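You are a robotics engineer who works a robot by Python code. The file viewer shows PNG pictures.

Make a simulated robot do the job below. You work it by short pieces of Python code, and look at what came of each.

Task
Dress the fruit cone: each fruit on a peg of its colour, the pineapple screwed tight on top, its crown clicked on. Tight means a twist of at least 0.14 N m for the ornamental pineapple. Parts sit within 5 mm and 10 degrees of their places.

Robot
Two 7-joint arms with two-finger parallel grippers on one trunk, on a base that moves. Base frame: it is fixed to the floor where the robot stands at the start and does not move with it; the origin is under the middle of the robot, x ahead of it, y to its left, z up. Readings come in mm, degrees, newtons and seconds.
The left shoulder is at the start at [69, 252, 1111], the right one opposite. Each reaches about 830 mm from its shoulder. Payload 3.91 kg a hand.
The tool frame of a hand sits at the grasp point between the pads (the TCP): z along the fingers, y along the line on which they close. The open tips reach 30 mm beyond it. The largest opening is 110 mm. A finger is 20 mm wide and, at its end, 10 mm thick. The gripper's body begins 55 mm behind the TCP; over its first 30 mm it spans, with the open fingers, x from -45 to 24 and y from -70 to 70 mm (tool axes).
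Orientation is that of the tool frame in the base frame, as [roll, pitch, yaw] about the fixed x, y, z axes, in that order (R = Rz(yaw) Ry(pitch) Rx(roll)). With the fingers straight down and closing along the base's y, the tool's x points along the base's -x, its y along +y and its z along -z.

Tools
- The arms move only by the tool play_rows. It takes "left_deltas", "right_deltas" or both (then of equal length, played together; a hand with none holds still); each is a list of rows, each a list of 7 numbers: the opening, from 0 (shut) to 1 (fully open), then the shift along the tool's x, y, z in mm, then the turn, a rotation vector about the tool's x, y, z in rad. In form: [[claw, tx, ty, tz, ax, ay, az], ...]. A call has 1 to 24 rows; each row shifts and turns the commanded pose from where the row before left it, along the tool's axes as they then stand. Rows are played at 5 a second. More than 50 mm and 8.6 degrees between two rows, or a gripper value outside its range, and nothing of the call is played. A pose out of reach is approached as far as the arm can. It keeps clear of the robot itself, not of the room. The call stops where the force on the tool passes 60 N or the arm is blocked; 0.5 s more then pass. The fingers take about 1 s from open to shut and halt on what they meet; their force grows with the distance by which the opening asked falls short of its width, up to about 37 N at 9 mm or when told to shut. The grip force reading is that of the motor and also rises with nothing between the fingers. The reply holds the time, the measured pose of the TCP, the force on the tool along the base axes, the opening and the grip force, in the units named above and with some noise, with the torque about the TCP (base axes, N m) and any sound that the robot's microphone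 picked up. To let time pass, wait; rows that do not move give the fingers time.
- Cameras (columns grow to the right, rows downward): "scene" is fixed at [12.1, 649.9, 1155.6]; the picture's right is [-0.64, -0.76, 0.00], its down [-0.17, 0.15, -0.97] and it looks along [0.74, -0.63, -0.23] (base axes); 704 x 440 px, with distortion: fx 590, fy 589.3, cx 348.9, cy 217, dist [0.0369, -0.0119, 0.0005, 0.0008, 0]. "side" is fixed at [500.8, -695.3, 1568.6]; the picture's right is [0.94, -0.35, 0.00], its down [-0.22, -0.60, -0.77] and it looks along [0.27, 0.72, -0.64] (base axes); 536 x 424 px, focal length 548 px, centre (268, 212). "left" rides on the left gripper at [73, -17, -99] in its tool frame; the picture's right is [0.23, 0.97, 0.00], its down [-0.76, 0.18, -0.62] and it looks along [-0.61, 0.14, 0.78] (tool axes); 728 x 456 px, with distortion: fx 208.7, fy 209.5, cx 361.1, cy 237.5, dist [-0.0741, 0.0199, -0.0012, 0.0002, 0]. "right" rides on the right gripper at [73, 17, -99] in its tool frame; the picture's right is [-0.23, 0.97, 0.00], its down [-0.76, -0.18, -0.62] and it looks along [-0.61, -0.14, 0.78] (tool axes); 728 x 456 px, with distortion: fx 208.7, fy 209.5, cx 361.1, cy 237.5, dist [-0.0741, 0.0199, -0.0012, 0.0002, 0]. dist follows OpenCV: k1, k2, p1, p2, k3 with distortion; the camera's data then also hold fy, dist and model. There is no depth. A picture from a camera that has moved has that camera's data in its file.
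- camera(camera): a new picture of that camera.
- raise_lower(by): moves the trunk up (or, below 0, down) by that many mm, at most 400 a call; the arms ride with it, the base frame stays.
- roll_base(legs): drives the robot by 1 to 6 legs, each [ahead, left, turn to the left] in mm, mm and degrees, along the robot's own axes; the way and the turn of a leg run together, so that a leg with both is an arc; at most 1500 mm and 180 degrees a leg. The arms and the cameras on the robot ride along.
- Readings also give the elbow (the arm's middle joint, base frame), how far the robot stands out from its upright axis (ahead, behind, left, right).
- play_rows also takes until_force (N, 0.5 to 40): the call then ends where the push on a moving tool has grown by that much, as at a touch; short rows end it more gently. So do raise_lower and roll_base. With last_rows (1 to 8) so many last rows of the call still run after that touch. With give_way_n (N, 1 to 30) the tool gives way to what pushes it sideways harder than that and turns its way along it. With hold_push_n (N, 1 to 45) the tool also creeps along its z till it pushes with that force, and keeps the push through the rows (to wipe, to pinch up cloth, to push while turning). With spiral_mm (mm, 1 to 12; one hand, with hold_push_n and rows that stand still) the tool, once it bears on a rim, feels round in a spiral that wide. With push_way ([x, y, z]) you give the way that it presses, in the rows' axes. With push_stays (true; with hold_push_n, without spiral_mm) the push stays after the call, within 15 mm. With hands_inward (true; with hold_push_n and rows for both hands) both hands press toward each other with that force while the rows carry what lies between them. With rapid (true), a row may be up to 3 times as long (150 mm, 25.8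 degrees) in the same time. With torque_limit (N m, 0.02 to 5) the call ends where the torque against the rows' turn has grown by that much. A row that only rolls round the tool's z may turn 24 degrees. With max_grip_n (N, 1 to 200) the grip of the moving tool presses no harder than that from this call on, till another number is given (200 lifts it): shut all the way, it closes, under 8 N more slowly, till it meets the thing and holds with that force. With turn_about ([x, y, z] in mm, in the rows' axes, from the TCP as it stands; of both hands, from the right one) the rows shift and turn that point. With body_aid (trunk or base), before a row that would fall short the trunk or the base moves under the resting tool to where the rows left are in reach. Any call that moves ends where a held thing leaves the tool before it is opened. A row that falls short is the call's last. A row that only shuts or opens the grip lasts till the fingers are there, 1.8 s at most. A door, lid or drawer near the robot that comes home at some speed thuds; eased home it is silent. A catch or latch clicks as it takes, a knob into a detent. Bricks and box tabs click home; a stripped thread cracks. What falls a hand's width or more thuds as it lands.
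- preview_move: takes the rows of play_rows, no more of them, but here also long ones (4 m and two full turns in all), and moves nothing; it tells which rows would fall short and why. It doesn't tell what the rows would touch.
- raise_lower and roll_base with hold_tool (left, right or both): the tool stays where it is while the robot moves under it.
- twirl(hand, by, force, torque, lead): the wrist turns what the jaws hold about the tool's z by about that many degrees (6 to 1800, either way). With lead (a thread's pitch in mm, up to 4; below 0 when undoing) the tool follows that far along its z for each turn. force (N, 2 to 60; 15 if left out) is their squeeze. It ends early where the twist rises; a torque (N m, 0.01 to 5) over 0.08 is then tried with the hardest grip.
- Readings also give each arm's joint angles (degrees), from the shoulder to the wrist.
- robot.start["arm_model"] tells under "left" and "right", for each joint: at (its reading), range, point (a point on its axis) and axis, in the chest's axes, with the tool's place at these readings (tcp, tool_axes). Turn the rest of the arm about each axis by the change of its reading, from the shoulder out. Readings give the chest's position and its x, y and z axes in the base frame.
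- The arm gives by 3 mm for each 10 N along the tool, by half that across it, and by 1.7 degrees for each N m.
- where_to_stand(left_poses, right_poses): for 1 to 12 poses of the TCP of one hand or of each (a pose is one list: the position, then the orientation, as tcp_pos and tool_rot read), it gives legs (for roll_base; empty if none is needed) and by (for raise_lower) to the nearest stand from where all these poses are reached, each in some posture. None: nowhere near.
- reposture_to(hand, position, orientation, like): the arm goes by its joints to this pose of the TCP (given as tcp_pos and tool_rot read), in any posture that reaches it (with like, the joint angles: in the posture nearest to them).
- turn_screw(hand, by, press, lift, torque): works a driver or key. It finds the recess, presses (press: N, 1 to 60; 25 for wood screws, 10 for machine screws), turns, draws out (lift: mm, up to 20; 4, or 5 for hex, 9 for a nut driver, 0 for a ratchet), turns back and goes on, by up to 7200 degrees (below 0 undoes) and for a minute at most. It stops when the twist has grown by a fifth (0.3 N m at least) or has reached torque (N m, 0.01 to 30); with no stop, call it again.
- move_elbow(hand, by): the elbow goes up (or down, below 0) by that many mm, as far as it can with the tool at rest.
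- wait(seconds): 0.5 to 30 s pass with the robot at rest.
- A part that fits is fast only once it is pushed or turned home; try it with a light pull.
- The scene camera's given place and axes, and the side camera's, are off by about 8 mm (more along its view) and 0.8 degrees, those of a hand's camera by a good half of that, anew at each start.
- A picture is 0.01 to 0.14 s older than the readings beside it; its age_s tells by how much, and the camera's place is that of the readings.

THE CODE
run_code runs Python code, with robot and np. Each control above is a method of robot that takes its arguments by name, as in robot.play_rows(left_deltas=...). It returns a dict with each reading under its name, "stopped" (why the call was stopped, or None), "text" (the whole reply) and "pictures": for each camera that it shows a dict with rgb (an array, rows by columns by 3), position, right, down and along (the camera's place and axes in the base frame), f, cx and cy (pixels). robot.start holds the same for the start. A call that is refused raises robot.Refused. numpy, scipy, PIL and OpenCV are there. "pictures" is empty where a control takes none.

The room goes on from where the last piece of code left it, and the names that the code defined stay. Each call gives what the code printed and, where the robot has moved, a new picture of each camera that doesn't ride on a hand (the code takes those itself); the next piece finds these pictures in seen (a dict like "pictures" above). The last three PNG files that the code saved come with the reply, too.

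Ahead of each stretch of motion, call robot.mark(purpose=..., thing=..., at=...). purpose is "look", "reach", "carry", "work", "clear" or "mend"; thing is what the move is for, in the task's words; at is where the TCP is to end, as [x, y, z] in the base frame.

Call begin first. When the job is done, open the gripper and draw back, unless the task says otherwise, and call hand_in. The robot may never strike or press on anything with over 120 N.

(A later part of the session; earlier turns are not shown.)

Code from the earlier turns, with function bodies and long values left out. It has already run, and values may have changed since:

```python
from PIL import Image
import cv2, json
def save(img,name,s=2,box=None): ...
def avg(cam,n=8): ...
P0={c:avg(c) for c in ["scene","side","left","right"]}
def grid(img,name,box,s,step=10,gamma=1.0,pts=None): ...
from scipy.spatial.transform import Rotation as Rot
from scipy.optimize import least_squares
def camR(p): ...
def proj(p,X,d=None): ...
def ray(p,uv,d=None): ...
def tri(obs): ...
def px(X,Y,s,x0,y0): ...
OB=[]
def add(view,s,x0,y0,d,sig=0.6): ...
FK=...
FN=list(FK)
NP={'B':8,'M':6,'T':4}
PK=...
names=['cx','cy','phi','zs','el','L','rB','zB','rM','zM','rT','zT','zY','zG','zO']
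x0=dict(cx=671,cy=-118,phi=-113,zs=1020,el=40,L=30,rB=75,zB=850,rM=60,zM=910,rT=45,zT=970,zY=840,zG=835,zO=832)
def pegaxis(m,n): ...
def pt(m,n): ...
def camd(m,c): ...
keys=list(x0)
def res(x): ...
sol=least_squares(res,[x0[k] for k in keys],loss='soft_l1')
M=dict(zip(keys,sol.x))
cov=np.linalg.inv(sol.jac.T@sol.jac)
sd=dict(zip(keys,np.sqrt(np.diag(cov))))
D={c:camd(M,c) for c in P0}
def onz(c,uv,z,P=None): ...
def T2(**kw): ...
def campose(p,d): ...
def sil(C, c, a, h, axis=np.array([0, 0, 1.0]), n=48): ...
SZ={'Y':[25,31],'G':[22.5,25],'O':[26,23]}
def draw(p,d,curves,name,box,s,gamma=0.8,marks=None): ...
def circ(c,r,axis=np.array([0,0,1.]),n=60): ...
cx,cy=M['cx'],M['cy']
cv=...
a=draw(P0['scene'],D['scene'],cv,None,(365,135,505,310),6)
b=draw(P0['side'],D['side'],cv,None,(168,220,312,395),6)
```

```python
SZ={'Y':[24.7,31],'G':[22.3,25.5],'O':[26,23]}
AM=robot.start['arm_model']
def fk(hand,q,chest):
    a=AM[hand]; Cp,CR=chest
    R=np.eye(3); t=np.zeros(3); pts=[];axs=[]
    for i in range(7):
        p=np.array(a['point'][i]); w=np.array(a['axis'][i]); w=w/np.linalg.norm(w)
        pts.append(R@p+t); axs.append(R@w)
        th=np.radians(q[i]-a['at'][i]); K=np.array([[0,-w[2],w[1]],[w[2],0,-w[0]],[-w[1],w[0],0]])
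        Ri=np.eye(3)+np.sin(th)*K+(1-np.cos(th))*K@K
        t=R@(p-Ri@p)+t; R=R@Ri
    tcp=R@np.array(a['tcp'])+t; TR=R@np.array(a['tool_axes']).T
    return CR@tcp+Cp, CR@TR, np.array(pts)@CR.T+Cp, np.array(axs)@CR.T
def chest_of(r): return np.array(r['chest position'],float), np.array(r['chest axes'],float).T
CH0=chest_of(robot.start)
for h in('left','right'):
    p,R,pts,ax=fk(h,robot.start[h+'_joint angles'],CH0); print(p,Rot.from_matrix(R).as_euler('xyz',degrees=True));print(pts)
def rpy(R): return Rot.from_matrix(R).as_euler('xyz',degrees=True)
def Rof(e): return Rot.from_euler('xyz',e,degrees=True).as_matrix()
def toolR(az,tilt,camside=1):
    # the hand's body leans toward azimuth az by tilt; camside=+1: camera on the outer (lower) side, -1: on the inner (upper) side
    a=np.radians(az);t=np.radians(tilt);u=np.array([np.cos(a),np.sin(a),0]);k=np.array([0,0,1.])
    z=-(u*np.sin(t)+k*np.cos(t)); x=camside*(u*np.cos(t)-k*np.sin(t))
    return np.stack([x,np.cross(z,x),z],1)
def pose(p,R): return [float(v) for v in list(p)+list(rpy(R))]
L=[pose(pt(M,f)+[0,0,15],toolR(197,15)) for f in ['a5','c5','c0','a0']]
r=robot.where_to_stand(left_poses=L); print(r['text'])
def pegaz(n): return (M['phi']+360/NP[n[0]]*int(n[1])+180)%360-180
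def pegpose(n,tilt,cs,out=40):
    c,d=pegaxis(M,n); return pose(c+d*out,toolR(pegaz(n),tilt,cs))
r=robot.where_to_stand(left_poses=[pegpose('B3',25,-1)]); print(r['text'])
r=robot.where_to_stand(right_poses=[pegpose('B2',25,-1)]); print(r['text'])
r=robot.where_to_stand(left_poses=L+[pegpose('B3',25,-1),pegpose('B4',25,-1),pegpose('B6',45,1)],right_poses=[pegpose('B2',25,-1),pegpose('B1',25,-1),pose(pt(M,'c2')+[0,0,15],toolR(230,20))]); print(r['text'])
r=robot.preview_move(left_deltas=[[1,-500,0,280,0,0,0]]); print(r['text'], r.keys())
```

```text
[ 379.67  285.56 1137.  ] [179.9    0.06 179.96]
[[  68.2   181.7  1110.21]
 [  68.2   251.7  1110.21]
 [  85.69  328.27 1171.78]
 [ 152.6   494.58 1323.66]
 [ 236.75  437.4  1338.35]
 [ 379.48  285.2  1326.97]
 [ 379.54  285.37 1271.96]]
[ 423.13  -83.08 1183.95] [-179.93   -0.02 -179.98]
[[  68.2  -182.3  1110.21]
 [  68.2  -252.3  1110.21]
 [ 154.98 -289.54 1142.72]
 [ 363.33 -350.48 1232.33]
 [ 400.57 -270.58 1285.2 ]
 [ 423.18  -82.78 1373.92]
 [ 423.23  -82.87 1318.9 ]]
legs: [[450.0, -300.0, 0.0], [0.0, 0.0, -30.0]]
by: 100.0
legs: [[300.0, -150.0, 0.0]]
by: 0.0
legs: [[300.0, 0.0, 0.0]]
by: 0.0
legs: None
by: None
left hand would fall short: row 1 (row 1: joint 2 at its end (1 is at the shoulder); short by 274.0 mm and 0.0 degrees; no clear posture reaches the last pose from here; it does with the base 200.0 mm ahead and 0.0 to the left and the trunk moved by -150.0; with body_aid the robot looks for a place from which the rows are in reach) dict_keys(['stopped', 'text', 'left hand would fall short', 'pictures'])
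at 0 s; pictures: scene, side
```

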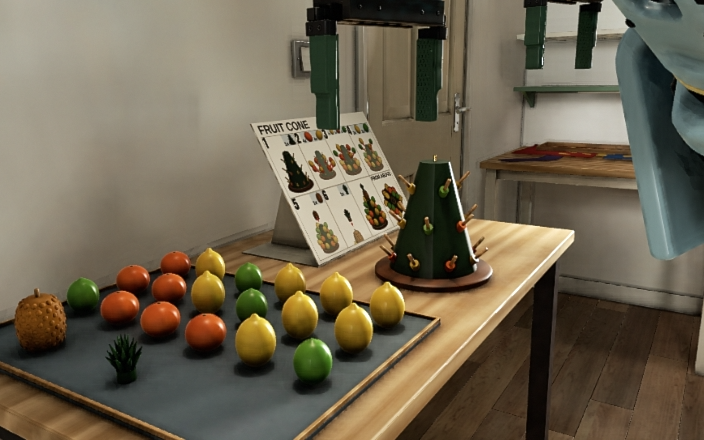

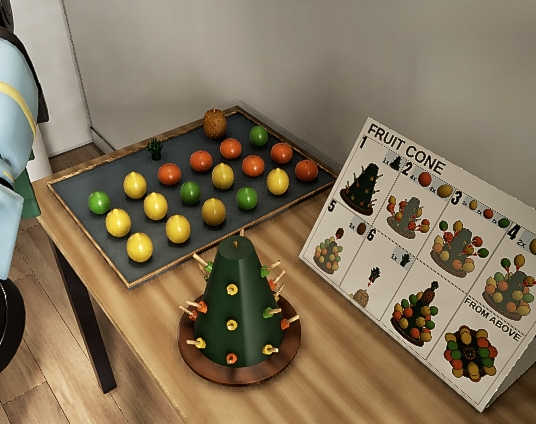

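```python
print(onz('side',(10,320),100),onz('side',(10,320),400),onz('side',(10,320),700))
ut=np.array([np.cos(np.radians(17.2)),np.sin(np.radians(17.2)),0]); vt=np.array([-ut[1],ut[0],0]); KZ=np.array([0,0,1.])
for u in [900,1000,1100,1200,1300,1400]:
    p=ut*u+vt*(-200)+KZ*900
    r=robot.where_to_stand(left_poses=[pose(p,toolR(197,0))],right_poses=[pose(p-vt*200,toolR(197,0))])
    lg=r.get('legs'); print(u,r['text'].replace('\n',' '), None if not lg else 444.6-(lg[0][0]*ut[0]+lg[0][1]*ut[1]))
save(P0['side']['rgb'],'a.png',4,(0,0,140,424))
save(P0['scene']['rgb'],'b.png',4,(500,0,704,440))
save(np.vstack([P0['left']['rgb'][:50,260:420],P0['right']['rgb'][:50,260:420]]),'c.png',6)
```

```text
[126.57 715.86 100.  ] [204.16 428.46 400.  ] [281.76 141.05 700.  ]
900 legs: [[450.0, -75.0, 0.0], [0.0, 0.0, 15.0]] by: 0.0 36.90284079824892
1000 legs: [[450.0, -75.0, 0.0], [0.0, 0.0, 15.0]] by: 0.0 36.90284079824892
1100 legs: None by: None None
1200 legs: None by: None None
1300 legs: None by: None None
1400 legs: None by: None None
at 0 s; pictures: scene, side, a.png, b.png, c.png
```

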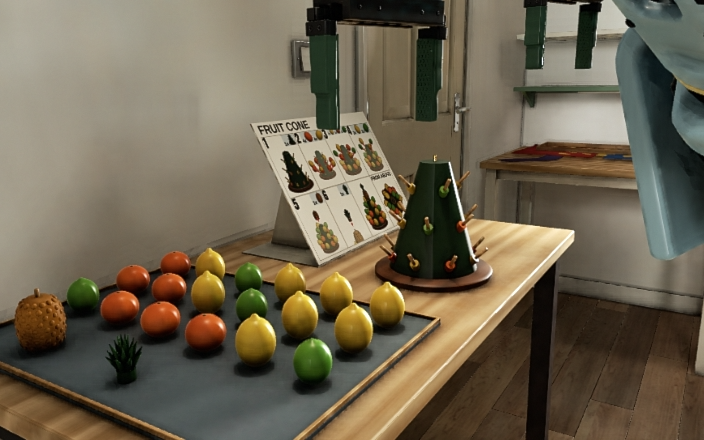

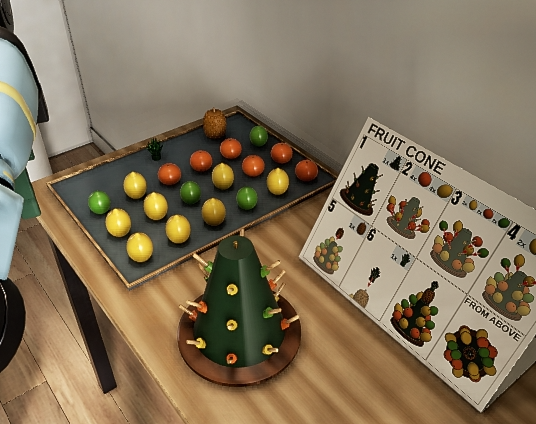

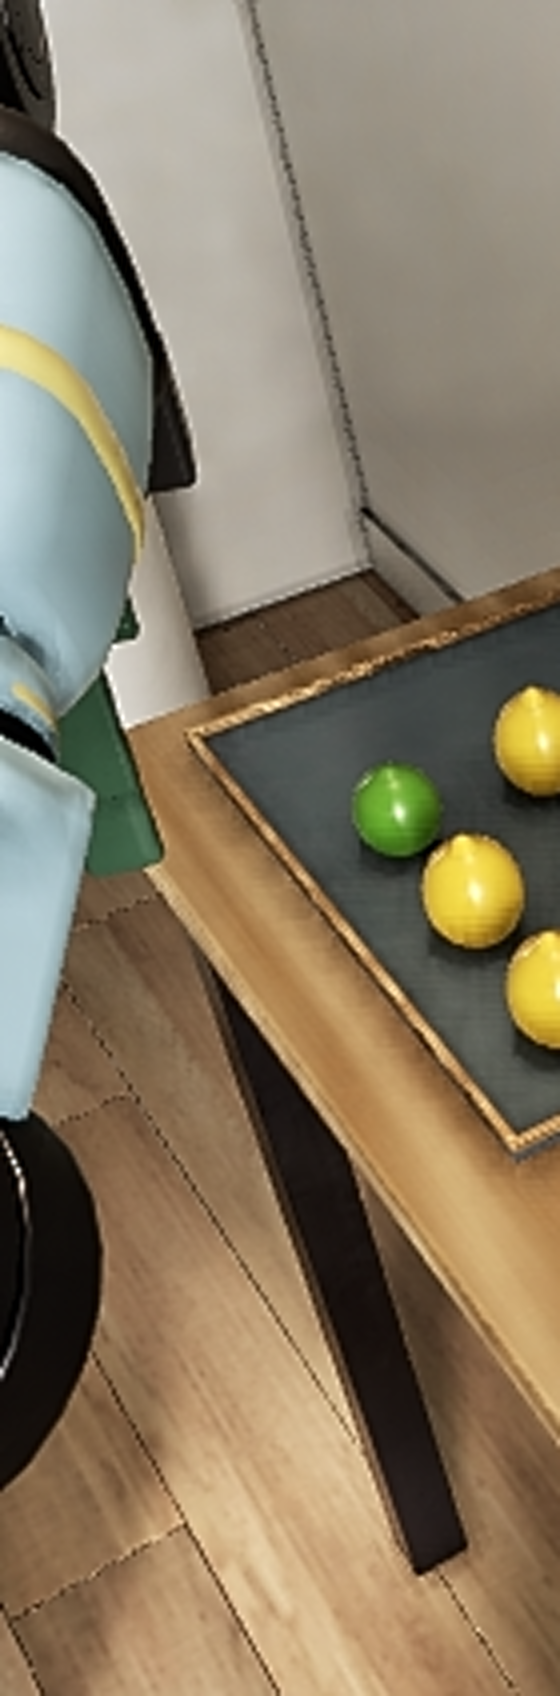

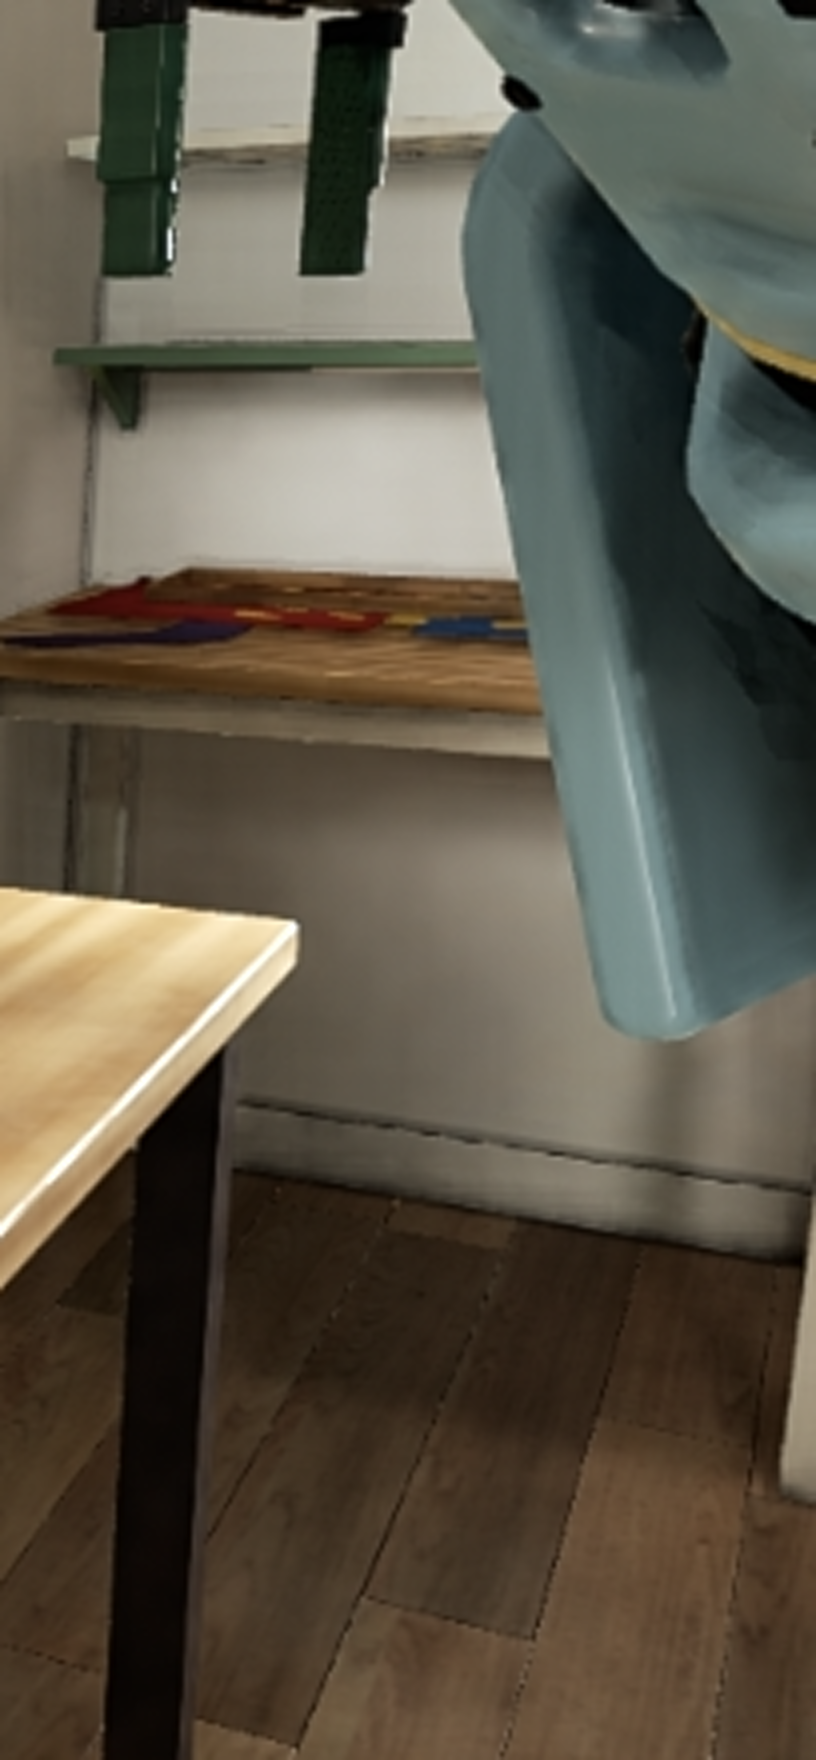

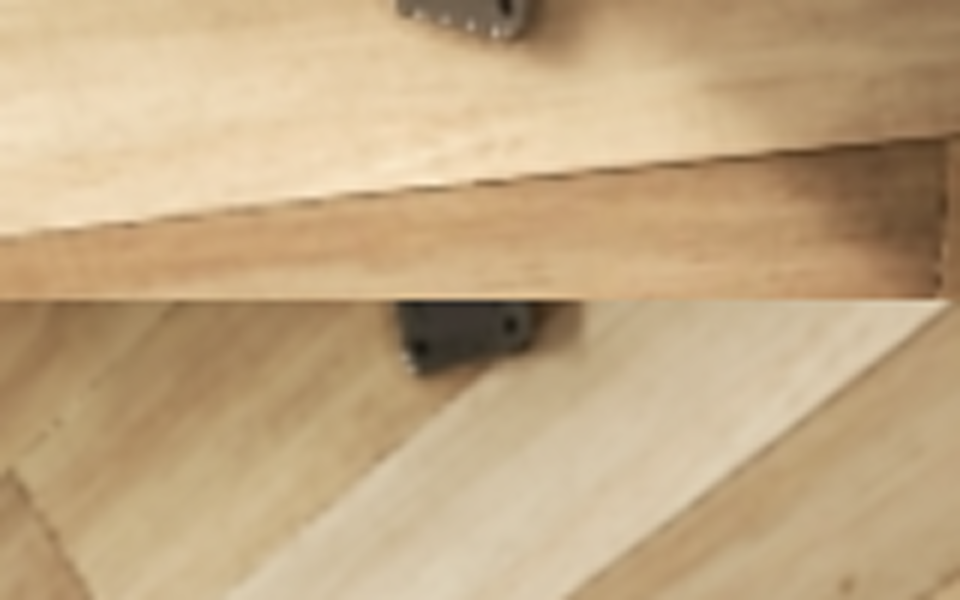

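```python
for (x,y) in [(1050,300),(1050,150),(1050,75),(1050,0),(1050,-75),(1050,-150),(900,300),(900,150),(900,0)]:
    r=robot.where_to_stand(left_poses=[pose([x,y+252,1000],toolR(180,0))],right_poses=[pose([x,y-252,1000],toolR(180,0))])
    lg=r.get('legs'); print(x,y,r['text'].replace('\n',' '), None if not lg else 444.6-(lg[0][0]*ut[0]+lg[0][1]*ut[1]))
```

```text
1050 300 legs: None by: None None
1050 150 legs: [[450.0, -75.0, 0.0]] by: 100.0 36.90284079824892
1050 75 legs: [[450.0, -75.0, 0.0]] by: 100.0 36.90284079824892
1050 0 legs: [[450.0, -75.0, 0.0], [0.0, 0.0, 15.0]] by: 0.0 36.90284079824892
1050 -75 legs: [[450.0, -225.0, 0.0]] by: 0.0 81.25904830485592
1050 -150 legs: [[450.0, -225.0, 0.0]] by: 0.0 81.25904830485592
900 300 legs: [[375.0, 75.0, 0.0]] by: 100.0 64.19251045081768
900 150 legs: [[375.0, 0.0, 0.0]] by: 0.0 86.37061420412118
900 0 legs: [[375.0, 0.0, 0.0]] by: 0.0 86.37061420412118
at 0 s; pictures: scene, side
```

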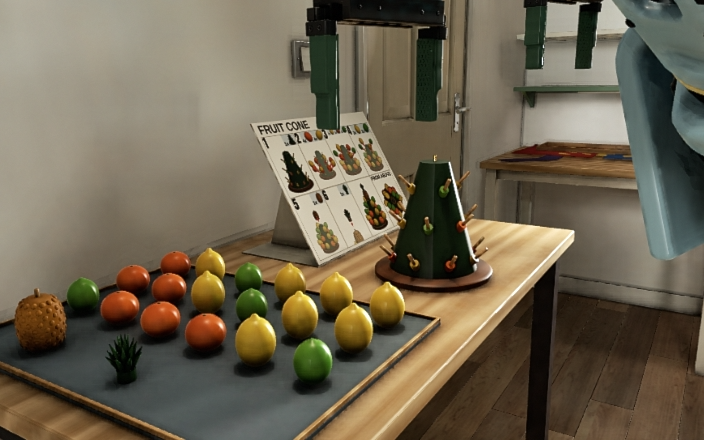

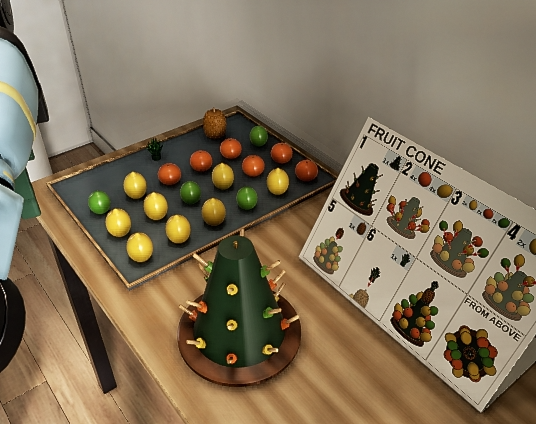

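```python
def un(v): v=np.asarray(v,float); return v/np.linalg.norm(v,axis=-1,keepdims=True)
def RV(a,th): return Rot.from_rotvec(np.multiply.outer(th,a)).as_matrix()
def ang(w,u,v):
    up=u-(u@w)[...,None]*w; vp=v-(v@w)[...,None]*w
    return np.arctan2(np.cross(up,vp)@w,np.sum(up*vp,-1))
def dec(R,a1,a2,a3):
    v=R@a3; c12=a1@a2; n=np.cross(a1,a2)
    al=(c12*(a2@a3)-v@a1)/(c12**2-1); be=(c12*(v@a1)-a2@a3)/(c12**2-1)
    g2=(1-al**2-be**2-2*al*be*c12)/(n@n); g=np.sqrt(np.maximum(g2,0)); out=[]
    for s in(1,-1):
        c=al[:,None]*a1+be[:,None]*a2+s*g[:,None]*n
        t2=ang(a2,np.broadcast_to(a3,c.shape),c); t1=ang(a1,c,v)
        R3=np.transpose(RV(a1,t1)@RV(a2,t2),(0,2,1))@R
        t3=ang(a3,np.broadcast_to(a2,c.shape),R3@a2)
        out.append(np.degrees(np.stack([t1,t2,t3],1)))
    return out
ARM={}
for h in AM:
    a=AM[h]; ax=un(a['axis']); p=np.array(a['point']); S=p[1];E=p[3];W=p[5]
    q4=np.linspace(12,150,139); w=np.array([E+RV(ax[3],np.radians(q-a['at'][3]))@(W-E)-S for q in q4]); dd=np.linalg.norm(w,axis=1)
    TR=np.array(a['tool_axes']).T; TR=Rot.from_matrix(TR).as_matrix()
    ARM[h]=dict(ax=ax,S=S,E=E,W=W,q4=q4,dd=dd,TR=TR,off=TR.T@(W-np.array(a['tcp'])),at=np.array(a['at']),rg=np.array(a['range']))
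print(ARM['left']['dd'][[0,5,10,20,132]],ARM['left']['off'])
PSI=np.radians(np.arange(0,360,6.))
def ik(h,p,R,chest):
    A=ARM[h]; Cp,CR=chest; pc=CR.T@(p-Cp); Rc=CR.T@R
    W=pc+Rc@A['off']; v=W-A['S']; d=np.linalg.norm(v)
    if d>A['dd'].max() or d<A['dd'].min(): return None
    q4=np.interp(-d,-A['dd'],A['q4']); R4=RV(A['ax'][3],np.radians(q4-A['at'][3]))
    w0=A['E']+R4@(A['W']-A['E'])-A['S']; n=v/d
    k=np.cross(un(w0),n); R0=RV(un(k),np.arctan2(np.linalg.norm(k),un(w0)@n))
    Rs=RV(n,PSI)@R0; El=A['S']+Rs@(A['E']-A['S'])
    Rw=np.transpose(Rs@R4,(0,2,1))@(Rc@A['TR'].T)
    Q=[];EE=[]
    for s in dec(Rs,*A['ax'][:3]):
        for w in dec(Rw,*A['ax'][4:]):
            q=np.hstack([s,np.zeros((len(s),1)),w])+A['at']; q[:,3]=q4
            mid=A['rg'].mean(1); q=(q-mid+180)%360-180+mid
            Q.append(q);EE.append(El)
    Q=np.vstack(Q);EE=np.vstack(EE)
    mg=np.minimum(Q-A['rg'][:,0],A['rg'][:,1]-Q).min(1); ok=mg>0
    if not ok.any(): return None
    return dict(q=Q[ok],mg=mg[ok],E=EE[ok]@CR.T+Cp,W=CR@W+Cp,S=CR@A['S']+Cp)
def chest_at(u,v,hd,base=None):
    Rz=RV(KZ,np.radians(hd)); b=ut*u+vt*v
    return b+Rz@np.array([49.7,0,1119.9]), Rz@Rof([0,28.97,0])
r=ik('left',np.array(robot.start['left_tcp_pos']),Rof(robot.start['left_tool_rot']),CH0)
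for q,E in list(zip(r['q'],r['E']))[::3]: print(q,E,fk('left',q,CH0)[0])
```

```text
[642.89 641.96 639.82 631.89 255.97] [   0.     -0.03 -189.97]
[ 142.89   60.23  -76.68  118.06  118.35 -113.13   65.27] [ 239.53  526.17 1193.81] [ 379.93  285.87 1137.92]
[ 142.89   60.23  -76.68  118.06  -61.65  113.14 -114.73] [ 239.53  526.17 1193.81] [ 379.96  285.72 1137.83]
[ 13.19 129.86  40.28 118.06 132.18 -86.97  46.8 ] [ 152.22  494.73 1323.64] [ 379.9  285.9 1137.9]
[ 23.91 142.58  22.61 118.06 142.34 -76.12  35.  ] [ 119.64  444.75 1378.1 ] [ 379.9   285.91 1137.91]
[ -17.    119.55   79.03  118.06  122.14 -103.95   59.63] [ 208.56  526.72 1238.02] [ 379.9   285.89 1137.9 ]
[  7.59 126.3   48.07 118.06 129.33 -90.99  50.27] [ 165.21  506.71 1303.18] [ 379.9  285.9 1137.9]
[  21.17  138.09   27.74  118.06  -41.33   79.5  -140.81] [ 129.31  463.58 1361.3 ] [ 379.95  285.82 1137.81]
[ -27.09  119.13   91.21  118.06  -59.84  108.5  -117.5 ] [ 223.95  527.86 1215.83] [ 379.93  285.75 1137.82]
[   0.69  123.29   57.12  118.06  -53.28   95.18 -126.45] [ 179.03  516.09 1281.94] [ 379.94  285.78 1137.81]
at 0 s; pictures: none, as the robot has not moved
```

```python
def boxpts(x,y,z,st=7):
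    g=[np.linspace(a,b,max(2,int(np.ceil((b-a)/st))+1)) for a,b in (x,y,z)]
    G=np.stack(np.meshgrid(*g,indexing='ij'),-1); m=np.zeros(G.shape[:3],bool)
    m[[0,-1]]=True;m[:,[0,-1]]=True;m[:,:,[0,-1]]=True
    return G[m]
def fingerpts(w):
    o=[]
    for s in(1,-1):
        o.append(boxpts((-10,10),(w/2,w/2+10),(3,30),4)*[1,s,1]); o.append(boxpts((-12,12),(w/2,w/2+16),(-55,3),5)*[1,s,1])
    return np.vstack(o)
def bodypts(h):
    cy=-17 if h=='left' else 17
    return np.vstack([boxpts((-45,24),(-70,70),(-85,-55)),boxpts((-52,45),(-70,70),(-140,-85),10),boxpts((45,100),(cy-32,cy+32),(-128,-80),8),boxpts((-45,45),(-45,45),(-235,-140),15)])
BP={h:bodypts(h) for h in AM}
ZT=803.
def seat(n,m=None):
    c,d=pegaxis(m or M,n); return c+d*(SZ[PK[n]][1]-1)
def sd_ell(X,c,a,hh,d):
    v=X-c; t=v@d; r=np.sqrt(np.maximum((v*v).sum(-1)-t*t,0))
    k0=np.sqrt((r/a)**2+(t/hh)**2); k1=np.sqrt((r/a**2)**2+(t/hh**2)**2)+1e-9
    return k0*(k0-1)/k1
def sd_seg(X,a,b):
    v=b-a; t=np.clip((X-a)@v/(v@v),0,1); return np.linalg.norm(X-a-t[...,None]*v,axis=-1)
LB=np.array([838.9,3.9,805.]); LU=un(np.array([981.9,49.2,1064.2])-LB); LN=np.cross(LU,-vt); LN=un(LN)
def sd_world(X,placed=(),tray=(),skip=None,top=False):
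    o={}
    r=np.hypot(X[...,0]-M['cx'],X[...,1]-M['cy']); z=X[...,2]; zt=M['zs']-12
    o['cone']=np.maximum((r-(27+(zt-z)*51/186))*0.964,z-zt)
    o['cone']=np.minimum(o['cone'],np.maximum(r-4,z-M['zs']))
    o['cone']=np.minimum(o['cone'],np.maximum(r-105,z-(zt-186)))
    if top: o['cone']=np.minimum(o['cone'],np.maximum(r-32,z-zt-top))
    o['table']=np.maximum(z-ZT-3,445-X@ut)
    v=X-LB; a=v@LU; b=-(v@vt); c=v@LN
    o['leaflet']=np.linalg.norm(np.stack([np.maximum(np.maximum(-a,a-300),0),np.maximum(np.maximum(-b,b-420),0),np.abs(c)],-1),axis=-1)-3
    for n in PK:
        if n==skip: continue
        c,d=pegaxis(M,n)
        if n in placed: o[n]=sd_ell(X,seat(n),SZ[PK[n]][0],SZ[PK[n]][1]+2,d)
        else: o[n]=np.minimum(sd_seg(X,c,c+d*M['L'])-3,sd_seg(X,c-d*10,c-d*4)-8.5)
    for f in tray:
        if f==skip: continue
        if f in FK: o[f]=sd_ell(X,pt(M,f),SZ[FK[f]][0],SZ[FK[f]][1]+2,KZ)
        elif f=='pine': o[f]=sd_seg(X,np.array([815,481.5,820]),np.array([815,481.5,860]))-32
        elif f=='crown': o[f]=sd_seg(X,np.array([653,434,820]),np.array([653,434,845]))-24
    return o
def worst(o): 
    k=min(o,key=lambda k:o[k].min()); return k,round(float(o[k].min()),1)
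GZ=16. # fruit centre lies this far beyond the TCP
def before(n): 
    i='BMT'.index(n[0]); return [k for k in PK if 'BMT'.index(k[0])<=i and k!=n]
for n in ['B0','B1','B2','B3','B4','M0','M1','M2','T0','T1']:
    for cs in(-1,1):
        s=''
        for tilt in [15,20,25,30,35,45,55,65]:
            R=toolR(pegaz(n),tilt,cs); p=seat(n)-R[:,2]*GZ
            f=worst(sd_world(fingerpts(2*SZ[PK[n]][0]+8)@R.T+p,before(n),skip=n)); b=worst(sd_world(BP['left']@R.T+p,before(n),skip=n))
            s+=f' {tilt}:{f[0]}{f[1]:.0f}/{b[0]}{b[1]:.0f}'
        print(n,cs,s)
```

```text
B0 -1  15:B76/cone-11 20:B17/T0-2 25:B18/T0-0 30:B17/T02 35:B17/T08 45:B16/T027 55:B16/T050 65:B16/table40
B0 1  15:B76/T07 20:B17/M012 25:B18/M015 30:B17/M019 35:B17/M023 45:B16/M033 55:B16/table24 65:B16/table1
B1 -1  15:B09/cone-4 20:B08/T01 25:B08/T08 30:B27/T018 35:B07/T029 45:B26/T052 55:B07/table61 65:B08/table46
B1 1  15:B09/M117 20:B08/M120 25:B08/M124 30:B27/M128 35:B07/M133 45:B26/M143 55:B07/table30 65:B08/table7
B2 -1  15:B36/cone-11 20:B37/T1-2 25:B38/T1-0 30:B37/T12 35:B17/T18 45:B36/T127 55:B36/leaflet19 65:B16/leaflet-2
B2 1  15:B36/T17 20:B37/M116 25:B38/M120 30:B37/M225 35:B17/M131 45:B36/leaflet15 55:B36/leaflet-2 65:B16/leaflet-3
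B3 -1  15:B29/cone-4 20:B48/T11 25:B48/T18 30:B27/T118 35:B47/T129 45:B26/leaflet2 55:B27/leaflet-3 65:B48/leaflet-3
B3 1  15:B29/M217 20:B48/M220 25:B48/leaflet19 30:B27/leaflet10 35:B47/leaflet-2 45:B26/leaflet-3 55:B27/leaflet-3 65:B48/leaflet-3
B4 -1  15:B36/cone-11 20:B57/T2-2 25:B58/T2-0 30:B57/T22 35:B57/T28 45:B56/T227 55:B56/leaflet40 65:B36/leaflet32
B4 1  15:B36/T27 20:B57/M312 25:B58/M315 30:B57/M319 35:B57/M323 45:B56/M333 55:B56/table24 65:B36/table1
M0 -1  15:M517/T018 20:M516/T023 25:M515/T028 30:M514/T034 35:M514/T039 45:M514/T050 55:M514/T060 65:M514/B066
M0 1  15:M517/T016 20:M516/T019 25:M515/T023 30:M514/T027 35:M514/T031 45:M514/T041 55:M514/T052 65:M514/T062
M1 -1  15:B116/cone20 20:M216/T125 25:M215/T131 30:M214/T137 35:M214/T143 45:M213/T154 55:M213/B157 65:M213/B148
M1 1  15:B116/T114 20:M216/T118 25:M215/T122 30:M214/T126 35:M214/T132 45:M213/T143 55:M213/T155 65:M213/B154
M2 -1  15:M315/T117 20:M315/T123 25:M314/T129 30:M313/T135 35:M313/T141 45:M312/leaflet47 55:M312/leaflet9 65:M312/leaflet-3
M2 1  15:M315/T112 20:M315/T116 25:M314/T119 30:M313/T124 35:M313/T130 45:M312/leaflet20 55:M312/leaflet2 65:M312/leaflet-3
T0 -1  15:cone24/cone54 20:cone24/cone56 25:cone24/cone61 30:cone23/cone67 35:cone23/cone72 45:cone23/M069 55:cone24/M060 65:cone25/M050
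T0 1  15:cone24/cone48 20:cone24/cone51 25:cone24/cone53 30:cone23/cone59 35:cone23/cone63 45:cone23/cone72 55:cone24/M065 65:cone25/M057
T1 -1  15:cone19/cone50 20:cone18/cone52 25:cone18/cone56 30:cone18/cone62 35:cone18/cone68 45:cone18/cone78 55:cone19/M174 65:cone20/M164
T1 1  15:cone19/cone44 20:cone18/cone47 25:cone18/cone49 30:cone18/cone55 35:cone18/cone59 45:cone18/cone68 55:cone19/M177 65:cone20/leaflet66
at 0 s; pictures: none, as the robot has not moved
```

```python
def sd_self(X,chest):
    Y=(X-chest[0])@chest[1]
    q=np.abs(Y-[10,0,-130])-[70,100,170]
    torso=np.linalg.norm(np.maximum(q,0),axis=-1)+np.minimum(q.max(-1),0)-45
    head=np.linalg.norm(Y-[30,0,270],axis=-1)-120
    return np.minimum(torso,head)
def sd_coarse(X):
    r=np.hypot(X[...,0]-M['cx'],X[...,1]-M['cy']); z=X[...,2]
    cone=np.maximum((r-(90+(1003-z)*51/186))*0.964,z-1018)
    v=X-LB; a=v@LU; b=-(v@vt); c=v@LN
    lf=np.linalg.norm(np.stack([np.maximum(np.maximum(-a,a-300),0),np.maximum(np.maximum(-b,b-420),0),np.abs(c)],-1),axis=-1)
    return np.minimum(np.minimum(cone,lf),z-880)
TS=np.linspace(0,1,7)[None,:,None]
def score(h,p,R,chest,full=False):
    r=ik(h,p,R,chest)
    if r is None: return (-99,None) if full else -99
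    E=r['E'][:,None]; fa=E+(r['W']-E)*TS; ua=r['S']+(E-r['S'])*(0.45+0.55*TS)
    cw=np.minimum(sd_coarse(fa).min(1)-50,sd_coarse(ua).min(1)-55)
    cs=np.minimum(sd_self(fa,chest).min(1)-50,sd_self(ua,chest).min(1)-50)
    ch=sd_self(BP[h][::9]@R.T+p,chest).min()
    d=np.linalg.norm(r['W']-r['S'])
    s=np.minimum(np.minimum(r['mg'],(635-d)/2),np.minimum(np.minimum(cw,cs),ch)/1.5)
    i=s.argmax()
    if full: r['s']=s; r['cw']=cw; r['cs']=cs; r['ch']=ch; r['i']=i; return s[i],r
    return s[i]
def pegopts(n):
    o=[]
    for cs,ts in((-1,[30,38,45] if n[0]=='B' else [20,32,45]),(1,[20,32,45])):
        for t in ts:
            R=toolR(pegaz(n),t,cs); p=seat(n)-R[:,2]*GZ
            if worst(sd_world(BP['left']@R.T+p,before(n),skip=n))[1]>=(2 if cs<0 else 10): o.append((t,cs))
    return o
PO={n:pegopts(n) for n in PK}
import time; t0=time.time()
def pegscore(h,n,chest):
    best=(-99,None)
    for t,cs in PO[n]:
        R=toolR(pegaz(n),t,cs); p=seat(n)-R[:,2]*GZ; d=pegaxis(M,n)[1]
        s=score(h,p,R,chest)
        if s>best[0]: s=min(s,score(h,p+d*45,R,chest))
        if s>best[0]: best=(s,(t,cs))
    return best
for u in [130,200,270,340]:
    for v in [-300,-200,-100,0]:
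        ch=chest_at(u,v,17.2)
        for h in('left','right'):
            print(u,v,h[0],' '.join(f"{n}:{max(pegscore(h,n,ch)[0],-9):3.0f}" for n in PK))
print(time.time()-t0)
```

```text
130 -300 l B0:  7 B1: -9 B2: -9 B3: -9 B4: 25 B5: 33 B6:  9 B7: 17 M0: 11 M1: -9 M2: -9 M3: 33 M4: 24 M5: 14 T0: 14 T1: -9 T2: 30 T3: 18
130 -300 r B0:  6 B1: 34 B2: 27 B3: -9 B4: -9 B5:  2 B6: 10 B7: 11 M0:  8 M1: 47 M2: 11 M3: -9 M4: 10 M5: 22 T0: 14 T1: 29 T2: -9 T3: 18
130 -200 l B0: -9 B1: -9 B2: -9 B3: -9 B4: 21 B5: 37 B6: 20 B7: 13 M0: -9 M1: -9 M2: -9 M3: 23 M4: 30 M5: 23 T0: -9 T1: -9 T2: 22 T3: 17
130 -200 r B0:  3 B1: 39 B2: 28 B3:  5 B4:  4 B5: 13 B6: 18 B7: -9 M0:  5 M1: 42 M2: 23 M3: 17 M4: 25 M5:  8 T0: 10 T1: 27 T2: 17 T3: 17
130 -100 l B0: -9 B1: -9 B2: -9 B3: -9 B4: -2 B5: 40 B6: 25 B7: -9 M0: -9 M1: -9 M2: -9 M3: -1 M4: 32 M5:  6 T0: -9 T1: -9 T2: -3 T3: 24
130 -100 r B0:  7 B1: 43 B2: 21 B3:  5 B4:  6 B5: 18 B6: 13 B7: -9 M0:  8 M1: 34 M2: 22 M3: 21 M4: 25 M5: -9 T0: 13 T1: 23 T2: 19 T3: 17
130 0 l B0: -9 B1: -9 B2: -9 B3: -9 B4: -9 B5: 23 B6: 11 B7: -9 M0: -9 M1: -9 M2: -9 M3: -9 M4: 20 M5: -9 T0: -9 T1: -9 T2: -9 T3:  7
130 0 r B0: 19 B1: 38 B2: 11 B3:  6 B4:  8 B5: 17 B6:  4 B7: -9 M0: 18 M1: 30 M2: 18 M3: 21 M4: 23 M5: -9 T0: 21 T1: 19 T2: 17 T3: 11
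200 -300 l B0:  5 B1: -9 B2: -9 B3: 15 B4: 40 B5: 18 B6: -9 B7: -9 M0:  9 M1:  1 M2: 15 M3: 37 M4: 10 M5:  1 T0:  5 T1:  7 T2: 34 T3: -4
200 -300 r B0: -9 B1: 19 B2: 39 B3: 15 B4:  4 B5:  6 B6:  8 B7: -9 M0: -9 M1: 30 M2: 29 M3: 11 M4: 10 M5:  1 T0:  2 T1: 33 T2: 13 T3:  2
200 -200 l B0: -9 B1: -9 B2: -9 B3: -9 B4: 36 B5: 25 B6: 10 B7: -9 M0: -9 M1: -9 M2: -9 M3: 37 M4: 19 M5:  1 T0: -9 T1: -9 T2: 36 T3:  1
200 -200 r B0: -9 B1: 24 B2: 35 B3: 16 B4: 11 B5: 14 B6: 15 B7: -9 M0: -9 M1: 32 M2: 29 M3: 24 M4: 24 M5: -9 T0: -9 T1: 28 T2: 20 T3: -1
200 -100 l B0: -9 B1: -9 B2: -9 B3: -9 B4: 18 B5: 33 B6: 17 B7: -9 M0: -9 M1: -9 M2: -9 M3: 20 M4: 26 M5:  2 T0: -9 T1: -9 T2: 19 T3:  9
200 -100 r B0: -9 B1: 33 B2: 29 B3: 13 B4: 13 B5: 20 B6:  2 B7: -9 M0: -9 M1: 36 M2: 24 M3: 25 M4: 20 M5: -9 T0:  0 T1: 23 T2: 18 T3:  5
200 0 l B0: -9 B1: -9 B2: -9 B3: -9 B4: -9 B5: 25 B6:  7 B7: -9 M0: -9 M1: -9 M2: -9 M3: -9 M4: 20 M5: -9 T0: -9 T1: -9 T2: -9 T3:  4
200 0 r B0: 10 B1: 44 B2: 21 B3: 11 B4: 11 B5: 18 B6: -9 B7: -9 M0:  7 M1: 35 M2: 22 M3: 22 M4: 13 M5: -9 T0:  9 T1: 23 T2: 16 T3: -9
270 -300 l B0: -4 B1: -9 B2:  4 B3: 24 B4: 45 B5:  4 B6: -9 B7: -9 M0: -9 M1:  4 M2: 22 M3: 40 M4: -9 M5: -9 T0: -9 T1: 12 T2: 38 T3: -9
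270 -300 r B0: -9 B1:  5 B2: 41 B3: 27 B4:  7 B5:  5 B6: -9 B7: -9 M0: -9 M1: 15 M2: 31 M3: 16 M4:  8 M5: -9 T0: -9 T1: 36 T2: 18 T3: -9
270 -200 l B0: -9 B1: -9 B2: -9 B3: 11 B4: 42 B5: 12 B6: -9 B7: -9 M0: -9 M1: -9 M2:  3 M3: 42 M4:  8 M5: -9 T0: -9 T1: -9 T2: 41 T3: -9
270 -200 r B0: -9 B1: 11 B2: 37 B3: 27 B4: 14 B5: 14 B6: -9 B7: -9 M0: -9 M1: 17 M2: 29 M3: 25 M4: 18 M5: -9 T0: -9 T1: 30 T2: 20 T3: -9
270 -100 l B0: -9 B1: -9 B2: -9 B3: -9 B4: 26 B5: 25 B6: -9 B7: -9 M0: -9 M1: -9 M2: -9 M3: 26 M4: 22 M5: -9 T0: -9 T1: -9 T2: 24 T3: -5
270 -100 r B0: -9 B1: 21 B2: 32 B3: 22 B4: 15 B5: 22 B6: -9 B7: -9 M0: -9 M1: 25 M2: 26 M3: 24 M4: 15 M5: -9 T0: -9 T1: 26 T2: 18 T3: -9
270 0 l B0: -9 B1: -9 B2: -9 B3: -9 B4:  6 B5: 25 B6: -9 B7: -9 M0: -9 M1: -9 M2: -9 M3:  6 M4: 17 M5: -9 T0: -9 T1: -9 T2:  5 T3: -9
270 0 r B0:  5 B1: 36 B2: 31 B3: 14 B4: 14 B5: 16 B6: -9 B7: -9 M0:  0 M1: 35 M2: 22 M3: 20 M4:  1 M5: -9 T0: -9 T1: 27 T2: 13 T3: -9
340 -300 l B0: -9 B1: -9 B2:  8 B3: 30 B4: 29 B5: -9 B6: -9 B7: -9 M0: -9 M1:  3 M2: 26 M3: 25 M4: -9 M5: -9 T0: -9 T1: 15 T2: 23 T3: -9
340 -300 r B0: -9 B1: -9 B2: 28 B3: 34 B4: 10 B5:  3 B6: -9 B7: -9 M0: -9 M1:  1 M2: 35 M3: 18 M4: -9 M5: -9 T0: -9 T1: 21 T2: 20 T3: -9
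340 -200 l B0: -9 B1: -9 B2: -9 B3: 16 B4: 37 B5:  1 B6: -9 B7: -9 M0: -9 M1: -9 M2:  8 M3: 34 M4: -9 M5: -9 T0: -9 T1: -9 T2: 33 T3: -9
340 -200 r B0: -9 B1: -9 B2: 27 B3: 31 B4: 20 B5: 13 B6: -9 B7: -9 M0: -9 M1:  4 M2: 28 M3: 28 M4: -9 M5: -9 T0: -9 T1: 18 T2: 18 T3: -9
340 -100 l B0: -9 B1: -9 B2: -9 B3: -9 B4: 29 B5: 16 B6: -9 B7: -9 M0: -9 M1: -9 M2: -9 M3: 28 M4: -9 M5: -9 T0: -9 T1: -9 T2: 26 T3: -9
340 -100 r B0: -9 B1: 11 B2: 31 B3: 27 B4: 21 B5: 16 B6: -9 B7: -9 M0: -9 M1: 13 M2: 25 M3: 22 M4: -9 M5: -9 T0: -9 T1: 22 T2: 15 T3: -9
340 0 l B0: -9 B1: -9 B2: -9 B3: -9 B4: 11 B5: 21 B6: -9 B7: -9 M0: -9 M1: -9 M2: -9 M3: 10 M4: -2 M5: -9 T0: -9 T1: -9 T2:  8 T3: -9
340 0 r B0:  1 B1: 27 B2: 33 B3: 20 B4: 17 B5:  6 B6: -9 B7: -9 M0: -9 M1: 27 M2: 23 M3: 17 M4: -9 M5: -9 T0: -9 T1: 24 T2: 12 T3: -9
18.938960790634155
at 0 s; pictures: none, as the robot has not moved
```

```python
def row(pa,Ra,pb,Rb,claw):
    return [float(claw)]+[float(v) for v in Ra.T@(pb-pa)]+[float(v) for v in Rot.from_matrix(Ra.T@Rb).as_rotvec()]
def rows_of(poses,claw=1.):
    return [row(*a,*b,claw) for a,b in zip(poses[:-1],poses[1:])]
ST=dict(robot.start)
def cur(h,S=None):
    S=S or ST; return np.array(S[h+'_tcp_pos'],float),Rof(S[h+'_tool_rot'])
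def to_now(p,R,chest,now=None):
    now=now or chest_of(ST); Q=now[1]@chest[1].T; Q=Rot.from_matrix(Q).as_matrix()
    return Q@(p-chest[0])+now[0],Q@R
def prev(h,poses,chest):
    ps=[cur(h)]+[to_now(p,R,chest) for p,R in poses]
    return robot.preview_move(**{h+'_deltas':rows_of(ps,0.5)})['text']
def pp(n,t,cs,out=0):
    R=toolR(pegaz(n),t,cs); return seat(n)-R[:,2]*GZ+pegaxis(M,n)[1]*out,R
for (u,v) in [(130,-200),(200,-200)]:
    ch=chest_at(u,v,17.2)
    for h,n in [('left','B7'),('left','B6'),('left','M5'),('left','T3'),('right','B0'),('right','T0')]:
        for t,cs in [(20,1),(45,1)]:
            s,r=score(h,*pp(n,t,cs,45),ch,True)
            print(u,v,h,n,t,cs,round(s),None if r is None else (r['q'][r['i']].round(),r['cs'][r['i']].round(),r['ch'].round()),'\n     ',prev(h,[pp(n,t,cs,45),pp(n,t,cs)],ch)[:260])
```

```text
130 -200 left B7 20 1 13 (array([117., -10., -93., 108.,  70., -98., 117.]), np.float64(40.0), np.float64(31.0)) 
      left hand would fall short: row 1, 2 (row 1: joint 2 at its end (1 is at the shoulder); short by 257.0 mm and 11.0 degrees; another posture of the arm reaches the last pose; with body_aid the robot looks for a place from which the rows are in reach)
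130 -200 left B7 45 1 -9 (array([ 112.,  -16., -100.,  114.,   45., -114.,  125.]), np.float64(-4.0), np.float64(-13.0)) 
      left hand would fall short: row 1, 2 (row 1: joint 2 at its end (1 is at the shoulder); short by 263.0 mm and 25.0 degrees; the last pose is in reach with the trunk moved by -50.0 mm; with body_aid the robot looks for a place from which the rows are in reach)
130 -200 left B6 20 1 20 (array([ 149.,    7., -122.,  124.,   80.,  -44.,   75.]), np.float64(87.0), np.float64(96.0)) 
      left hand would fall short: row 1, 2 (row 1: joint 2 at its end (1 is at the shoulder); short by 128.0 mm and 16.0 degrees; another posture of the arm reaches the last pose; with body_aid the robot looks for a place from which the rows are in reach)
130 -200 left B6 45 1 7 (array([ 143.,   11., -127.,  137.,   27.,  -55.,  112.]), np.float64(69.0), np.float64(56.0)) 
      left hand would fall short: row 1, 2 (row 1: joint 1, 2, 4 at its end (1 is at the shoulder); short by 74.0 mm and 12.0 degrees; another posture of the arm reaches the last pose; with body_aid the robot looks for a place from which the rows are in reach)
130 -200 left M5 20 1 23 (array([128.,  -0., -90., 113.,  78., -89., 100.]), np.float64(56.0), np.float64(56.0)) 
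      left hand would fall short: row 1, 2 (row 1: joint 2 at its end (1 is at the shoulder); short by 206.0 mm and 12.0 degrees; another posture of the arm reaches the last pose; with body_aid the robot looks for a place from which the rows are in reach)
130 -200 left M5 45 1 -2 (array([ 107.,   -3.,  -87.,  126.,   38., -114.,  100.]), np.float64(-3.0), np.float64(-1.0)) 
      left hand would fall short: row 1, 2 (row 1: joint 2 at its end (1 is at the shoulder); short by 200.0 mm and 23.0 degrees; another posture of the arm reaches the last pose; with body_aid the robot looks for a place from which the rows are in reach)
130 -200 left T3 20 1 17 (array([117.,  11., -71., 114.,  79., -97.,  56.]), np.float64(33.0), np.float64(25.0)) 
      left hand would fall short: row 1, 2 (row 1: joint 2 at its end (1 is at the shoulder); short by 137.0 mm and 19.0 degrees; the last pose is in reach with the trunk moved by 50.0 mm; with body_aid the robot looks for a place from which the rows are in reach)
130 -200 left T3 45 1 12 (array([  94.,   12.,  -59.,  132.,   45., -101.,   51.]), np.float64(44.0), np.float64(18.0)) 
      left hand would fall short: row 1, 2 (row 1: joint 2 at its end (1 is at the shoulder); short by 87.0 mm and 16.0 degrees; another posture of the arm reaches the last pose; with body_aid the robot looks for a place from which the rows are in reach)
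130 -200 right B0 20 1 3 (array([ 98.,  66., -73., 141.,  73., -77.,  29.]), np.float64(161.0), np.float64(159.0)) 
      every row is in reach
130 -200 right B0 45 1 -99 None 
      right hand would fall short: row 1, 2 (row 1: joint 4 at its end (1 is at the shoulder); short by 107.0 mm and 21.0 degrees; another posture of the arm reaches the last pose; with body_aid the robot looks for a place from which the rows are in reach)
130 -200 right T0 20 1 10 (array([112.,  56., -61., 134.,  93., -93.,  31.]), np.float64(141.0), np.float64(139.0)) 
      every row is in reach
130 -200 right T0 45 1 -99 None 
      right hand would fall short: row 1 (row 1: joint 4 at its end (1 is at the shoulder); short by 21.0 mm and 7.0 degrees; another posture of the arm reaches the last pose; with body_aid the robot looks for a place from which the rows are in reach)
200 -200 left B7 20 1 -26 (array([ 105.,  -16.,  -88.,  115.,   63., -113.,  125.]), np.float64(-22.0), np.float64(-39.0)) 
      left hand would fall short: row 1, 2 (row 1: joint 2 at its end (1 is at the shoulder); short by 266.0 mm and 11.0 degrees; another posture of the arm reaches the last pose; with body_aid the robot looks for a place from which the rows are in reach)
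200 -200 left B7 45 1 -99 None 
      left hand would fall short: row 1, 2 (row 1: joint 2, 4 at its end (1 is at the shoulder); short by 275.0 mm and 25.0 degrees; the last pose is in reach with the trunk moved by 100.0 mm; with body_aid the robot looks for a place from which the rows are in reac
200 -200 left B6 20 1 10 (array([ 152.,    2., -119.,  134.,   73.,  -46.,   93.]), np.float64(35.0), np.float64(30.0)) 
      left hand would fall short: row 1, 2 (row 1: joint 2 at its end (1 is at the shoulder); short by 137.0 mm and 17.0 degrees; another posture of the arm reaches the last pose; with body_aid the robot looks for a place from which the rows are in reach)
200 -200 left B6 45 1 -99 None 
      left hand would fall short: row 1, 2 (row 1: joint 4 at its end (1 is at the shoulder); short by 223.0 mm and 35.0 degrees; another posture of the arm reaches the last pose; with body_aid the robot looks for a place from which the rows are in reach)
200 -200 left M5 20 1 -3 (array([ 111.,   -7.,  -80.,  121.,   69., -111.,  107.]), np.float64(1.0), np.float64(-5.0)) 
      left hand would fall short: row 1, 2 (row 1: joint 2 at its end (1 is at the shoulder); short by 211.0 mm and 12.0 degrees; another posture of the arm reaches the last pose; with body_aid the robot looks for a place from which the rows are in reach)
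200 -200 left M5 45 1 -45 (array([ 164.,  -20., -105.,  131.,   71.,  -73.,  144.]), np.float64(-68.0), np.float64(-62.0)) 
      left hand would fall short: row 1, 2 (row 1: joint 2, 4 at its end (1 is at the shoulder); short by 211.0 mm and 23.0 degrees; the last pose is in reach with the trunk moved by 50.0 mm; with body_aid the robot looks for a place from which the rows are in reach
200 -200 left T3 20 1 -11 (array([ 106.,    2.,  -61.,  125.,   73., -114.,   66.]), np.float64(-12.0), np.float64(-16.0)) 
      left hand would fall short: row 1, 2 (row 1: joint 2 at its end (1 is at the shoulder); short by 135.0 mm and 18.0 degrees; another posture of the arm reaches the last pose; with body_aid the robot looks for a place from which the rows are in reach)
200 -200 left T3 45 1 -3 (array([ 168.,   10., -113.,  142.,   55.,  -47.,  111.]), np.float64(9.0), np.float64(-4.0)) 
      left hand would fall short: row 1, 2 (row 1: joint 2, 4 at its end (1 is at the shoulder); short by 100.0 mm and 18.0 degrees; another posture of the arm reaches the last pose; with body_aid the robot looks for a place from which the rows are in reach)
200 -200 right B0 20 1 -99 None 
      right hand would fall short: row 1, 2 (row 1: joint 4 at its end (1 is at the shoulder); short by 100.0 mm and 15.0 degrees; the last pose is in reach with the trunk moved by 50.0 mm; with body_aid the robot looks for a place from which the rows are in reach)
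200 -200 right B0 45 1 -99 None 
      right hand would fall short: row 1, 2 (row 1: joint 4 at its end (1 is at the shoulder); short by 158.0 mm and 30.0 degrees; the last pose is in reach with the trunk moved by 100.0 mm; with body_aid the robot looks for a place from which the rows are in reach)
200 -200 right T0 20 1 -99 None 
      right hand would fall short: row 1, 2 (row 1: joint 4 at its end (1 is at the shoulder); short by 17.0 mm and 4.0 degrees; the last pose is in reach with the trunk moved by -50.0 mm; with body_aid the robot looks for a place from which the rows are in reach)
200 -200 right T0 45 1 -99 None 
      right hand would fall short: row 1, 2 (row 1: joint 4 at its end (1 is at the shoulder); short by 72.0 mm and 21.0 degrees; the last pose is in reach with the trunk moved by -200.0 mm; with body_aid the robot looks for a place from which the rows are in reach)
at 0 s; pictures: scene, side
```

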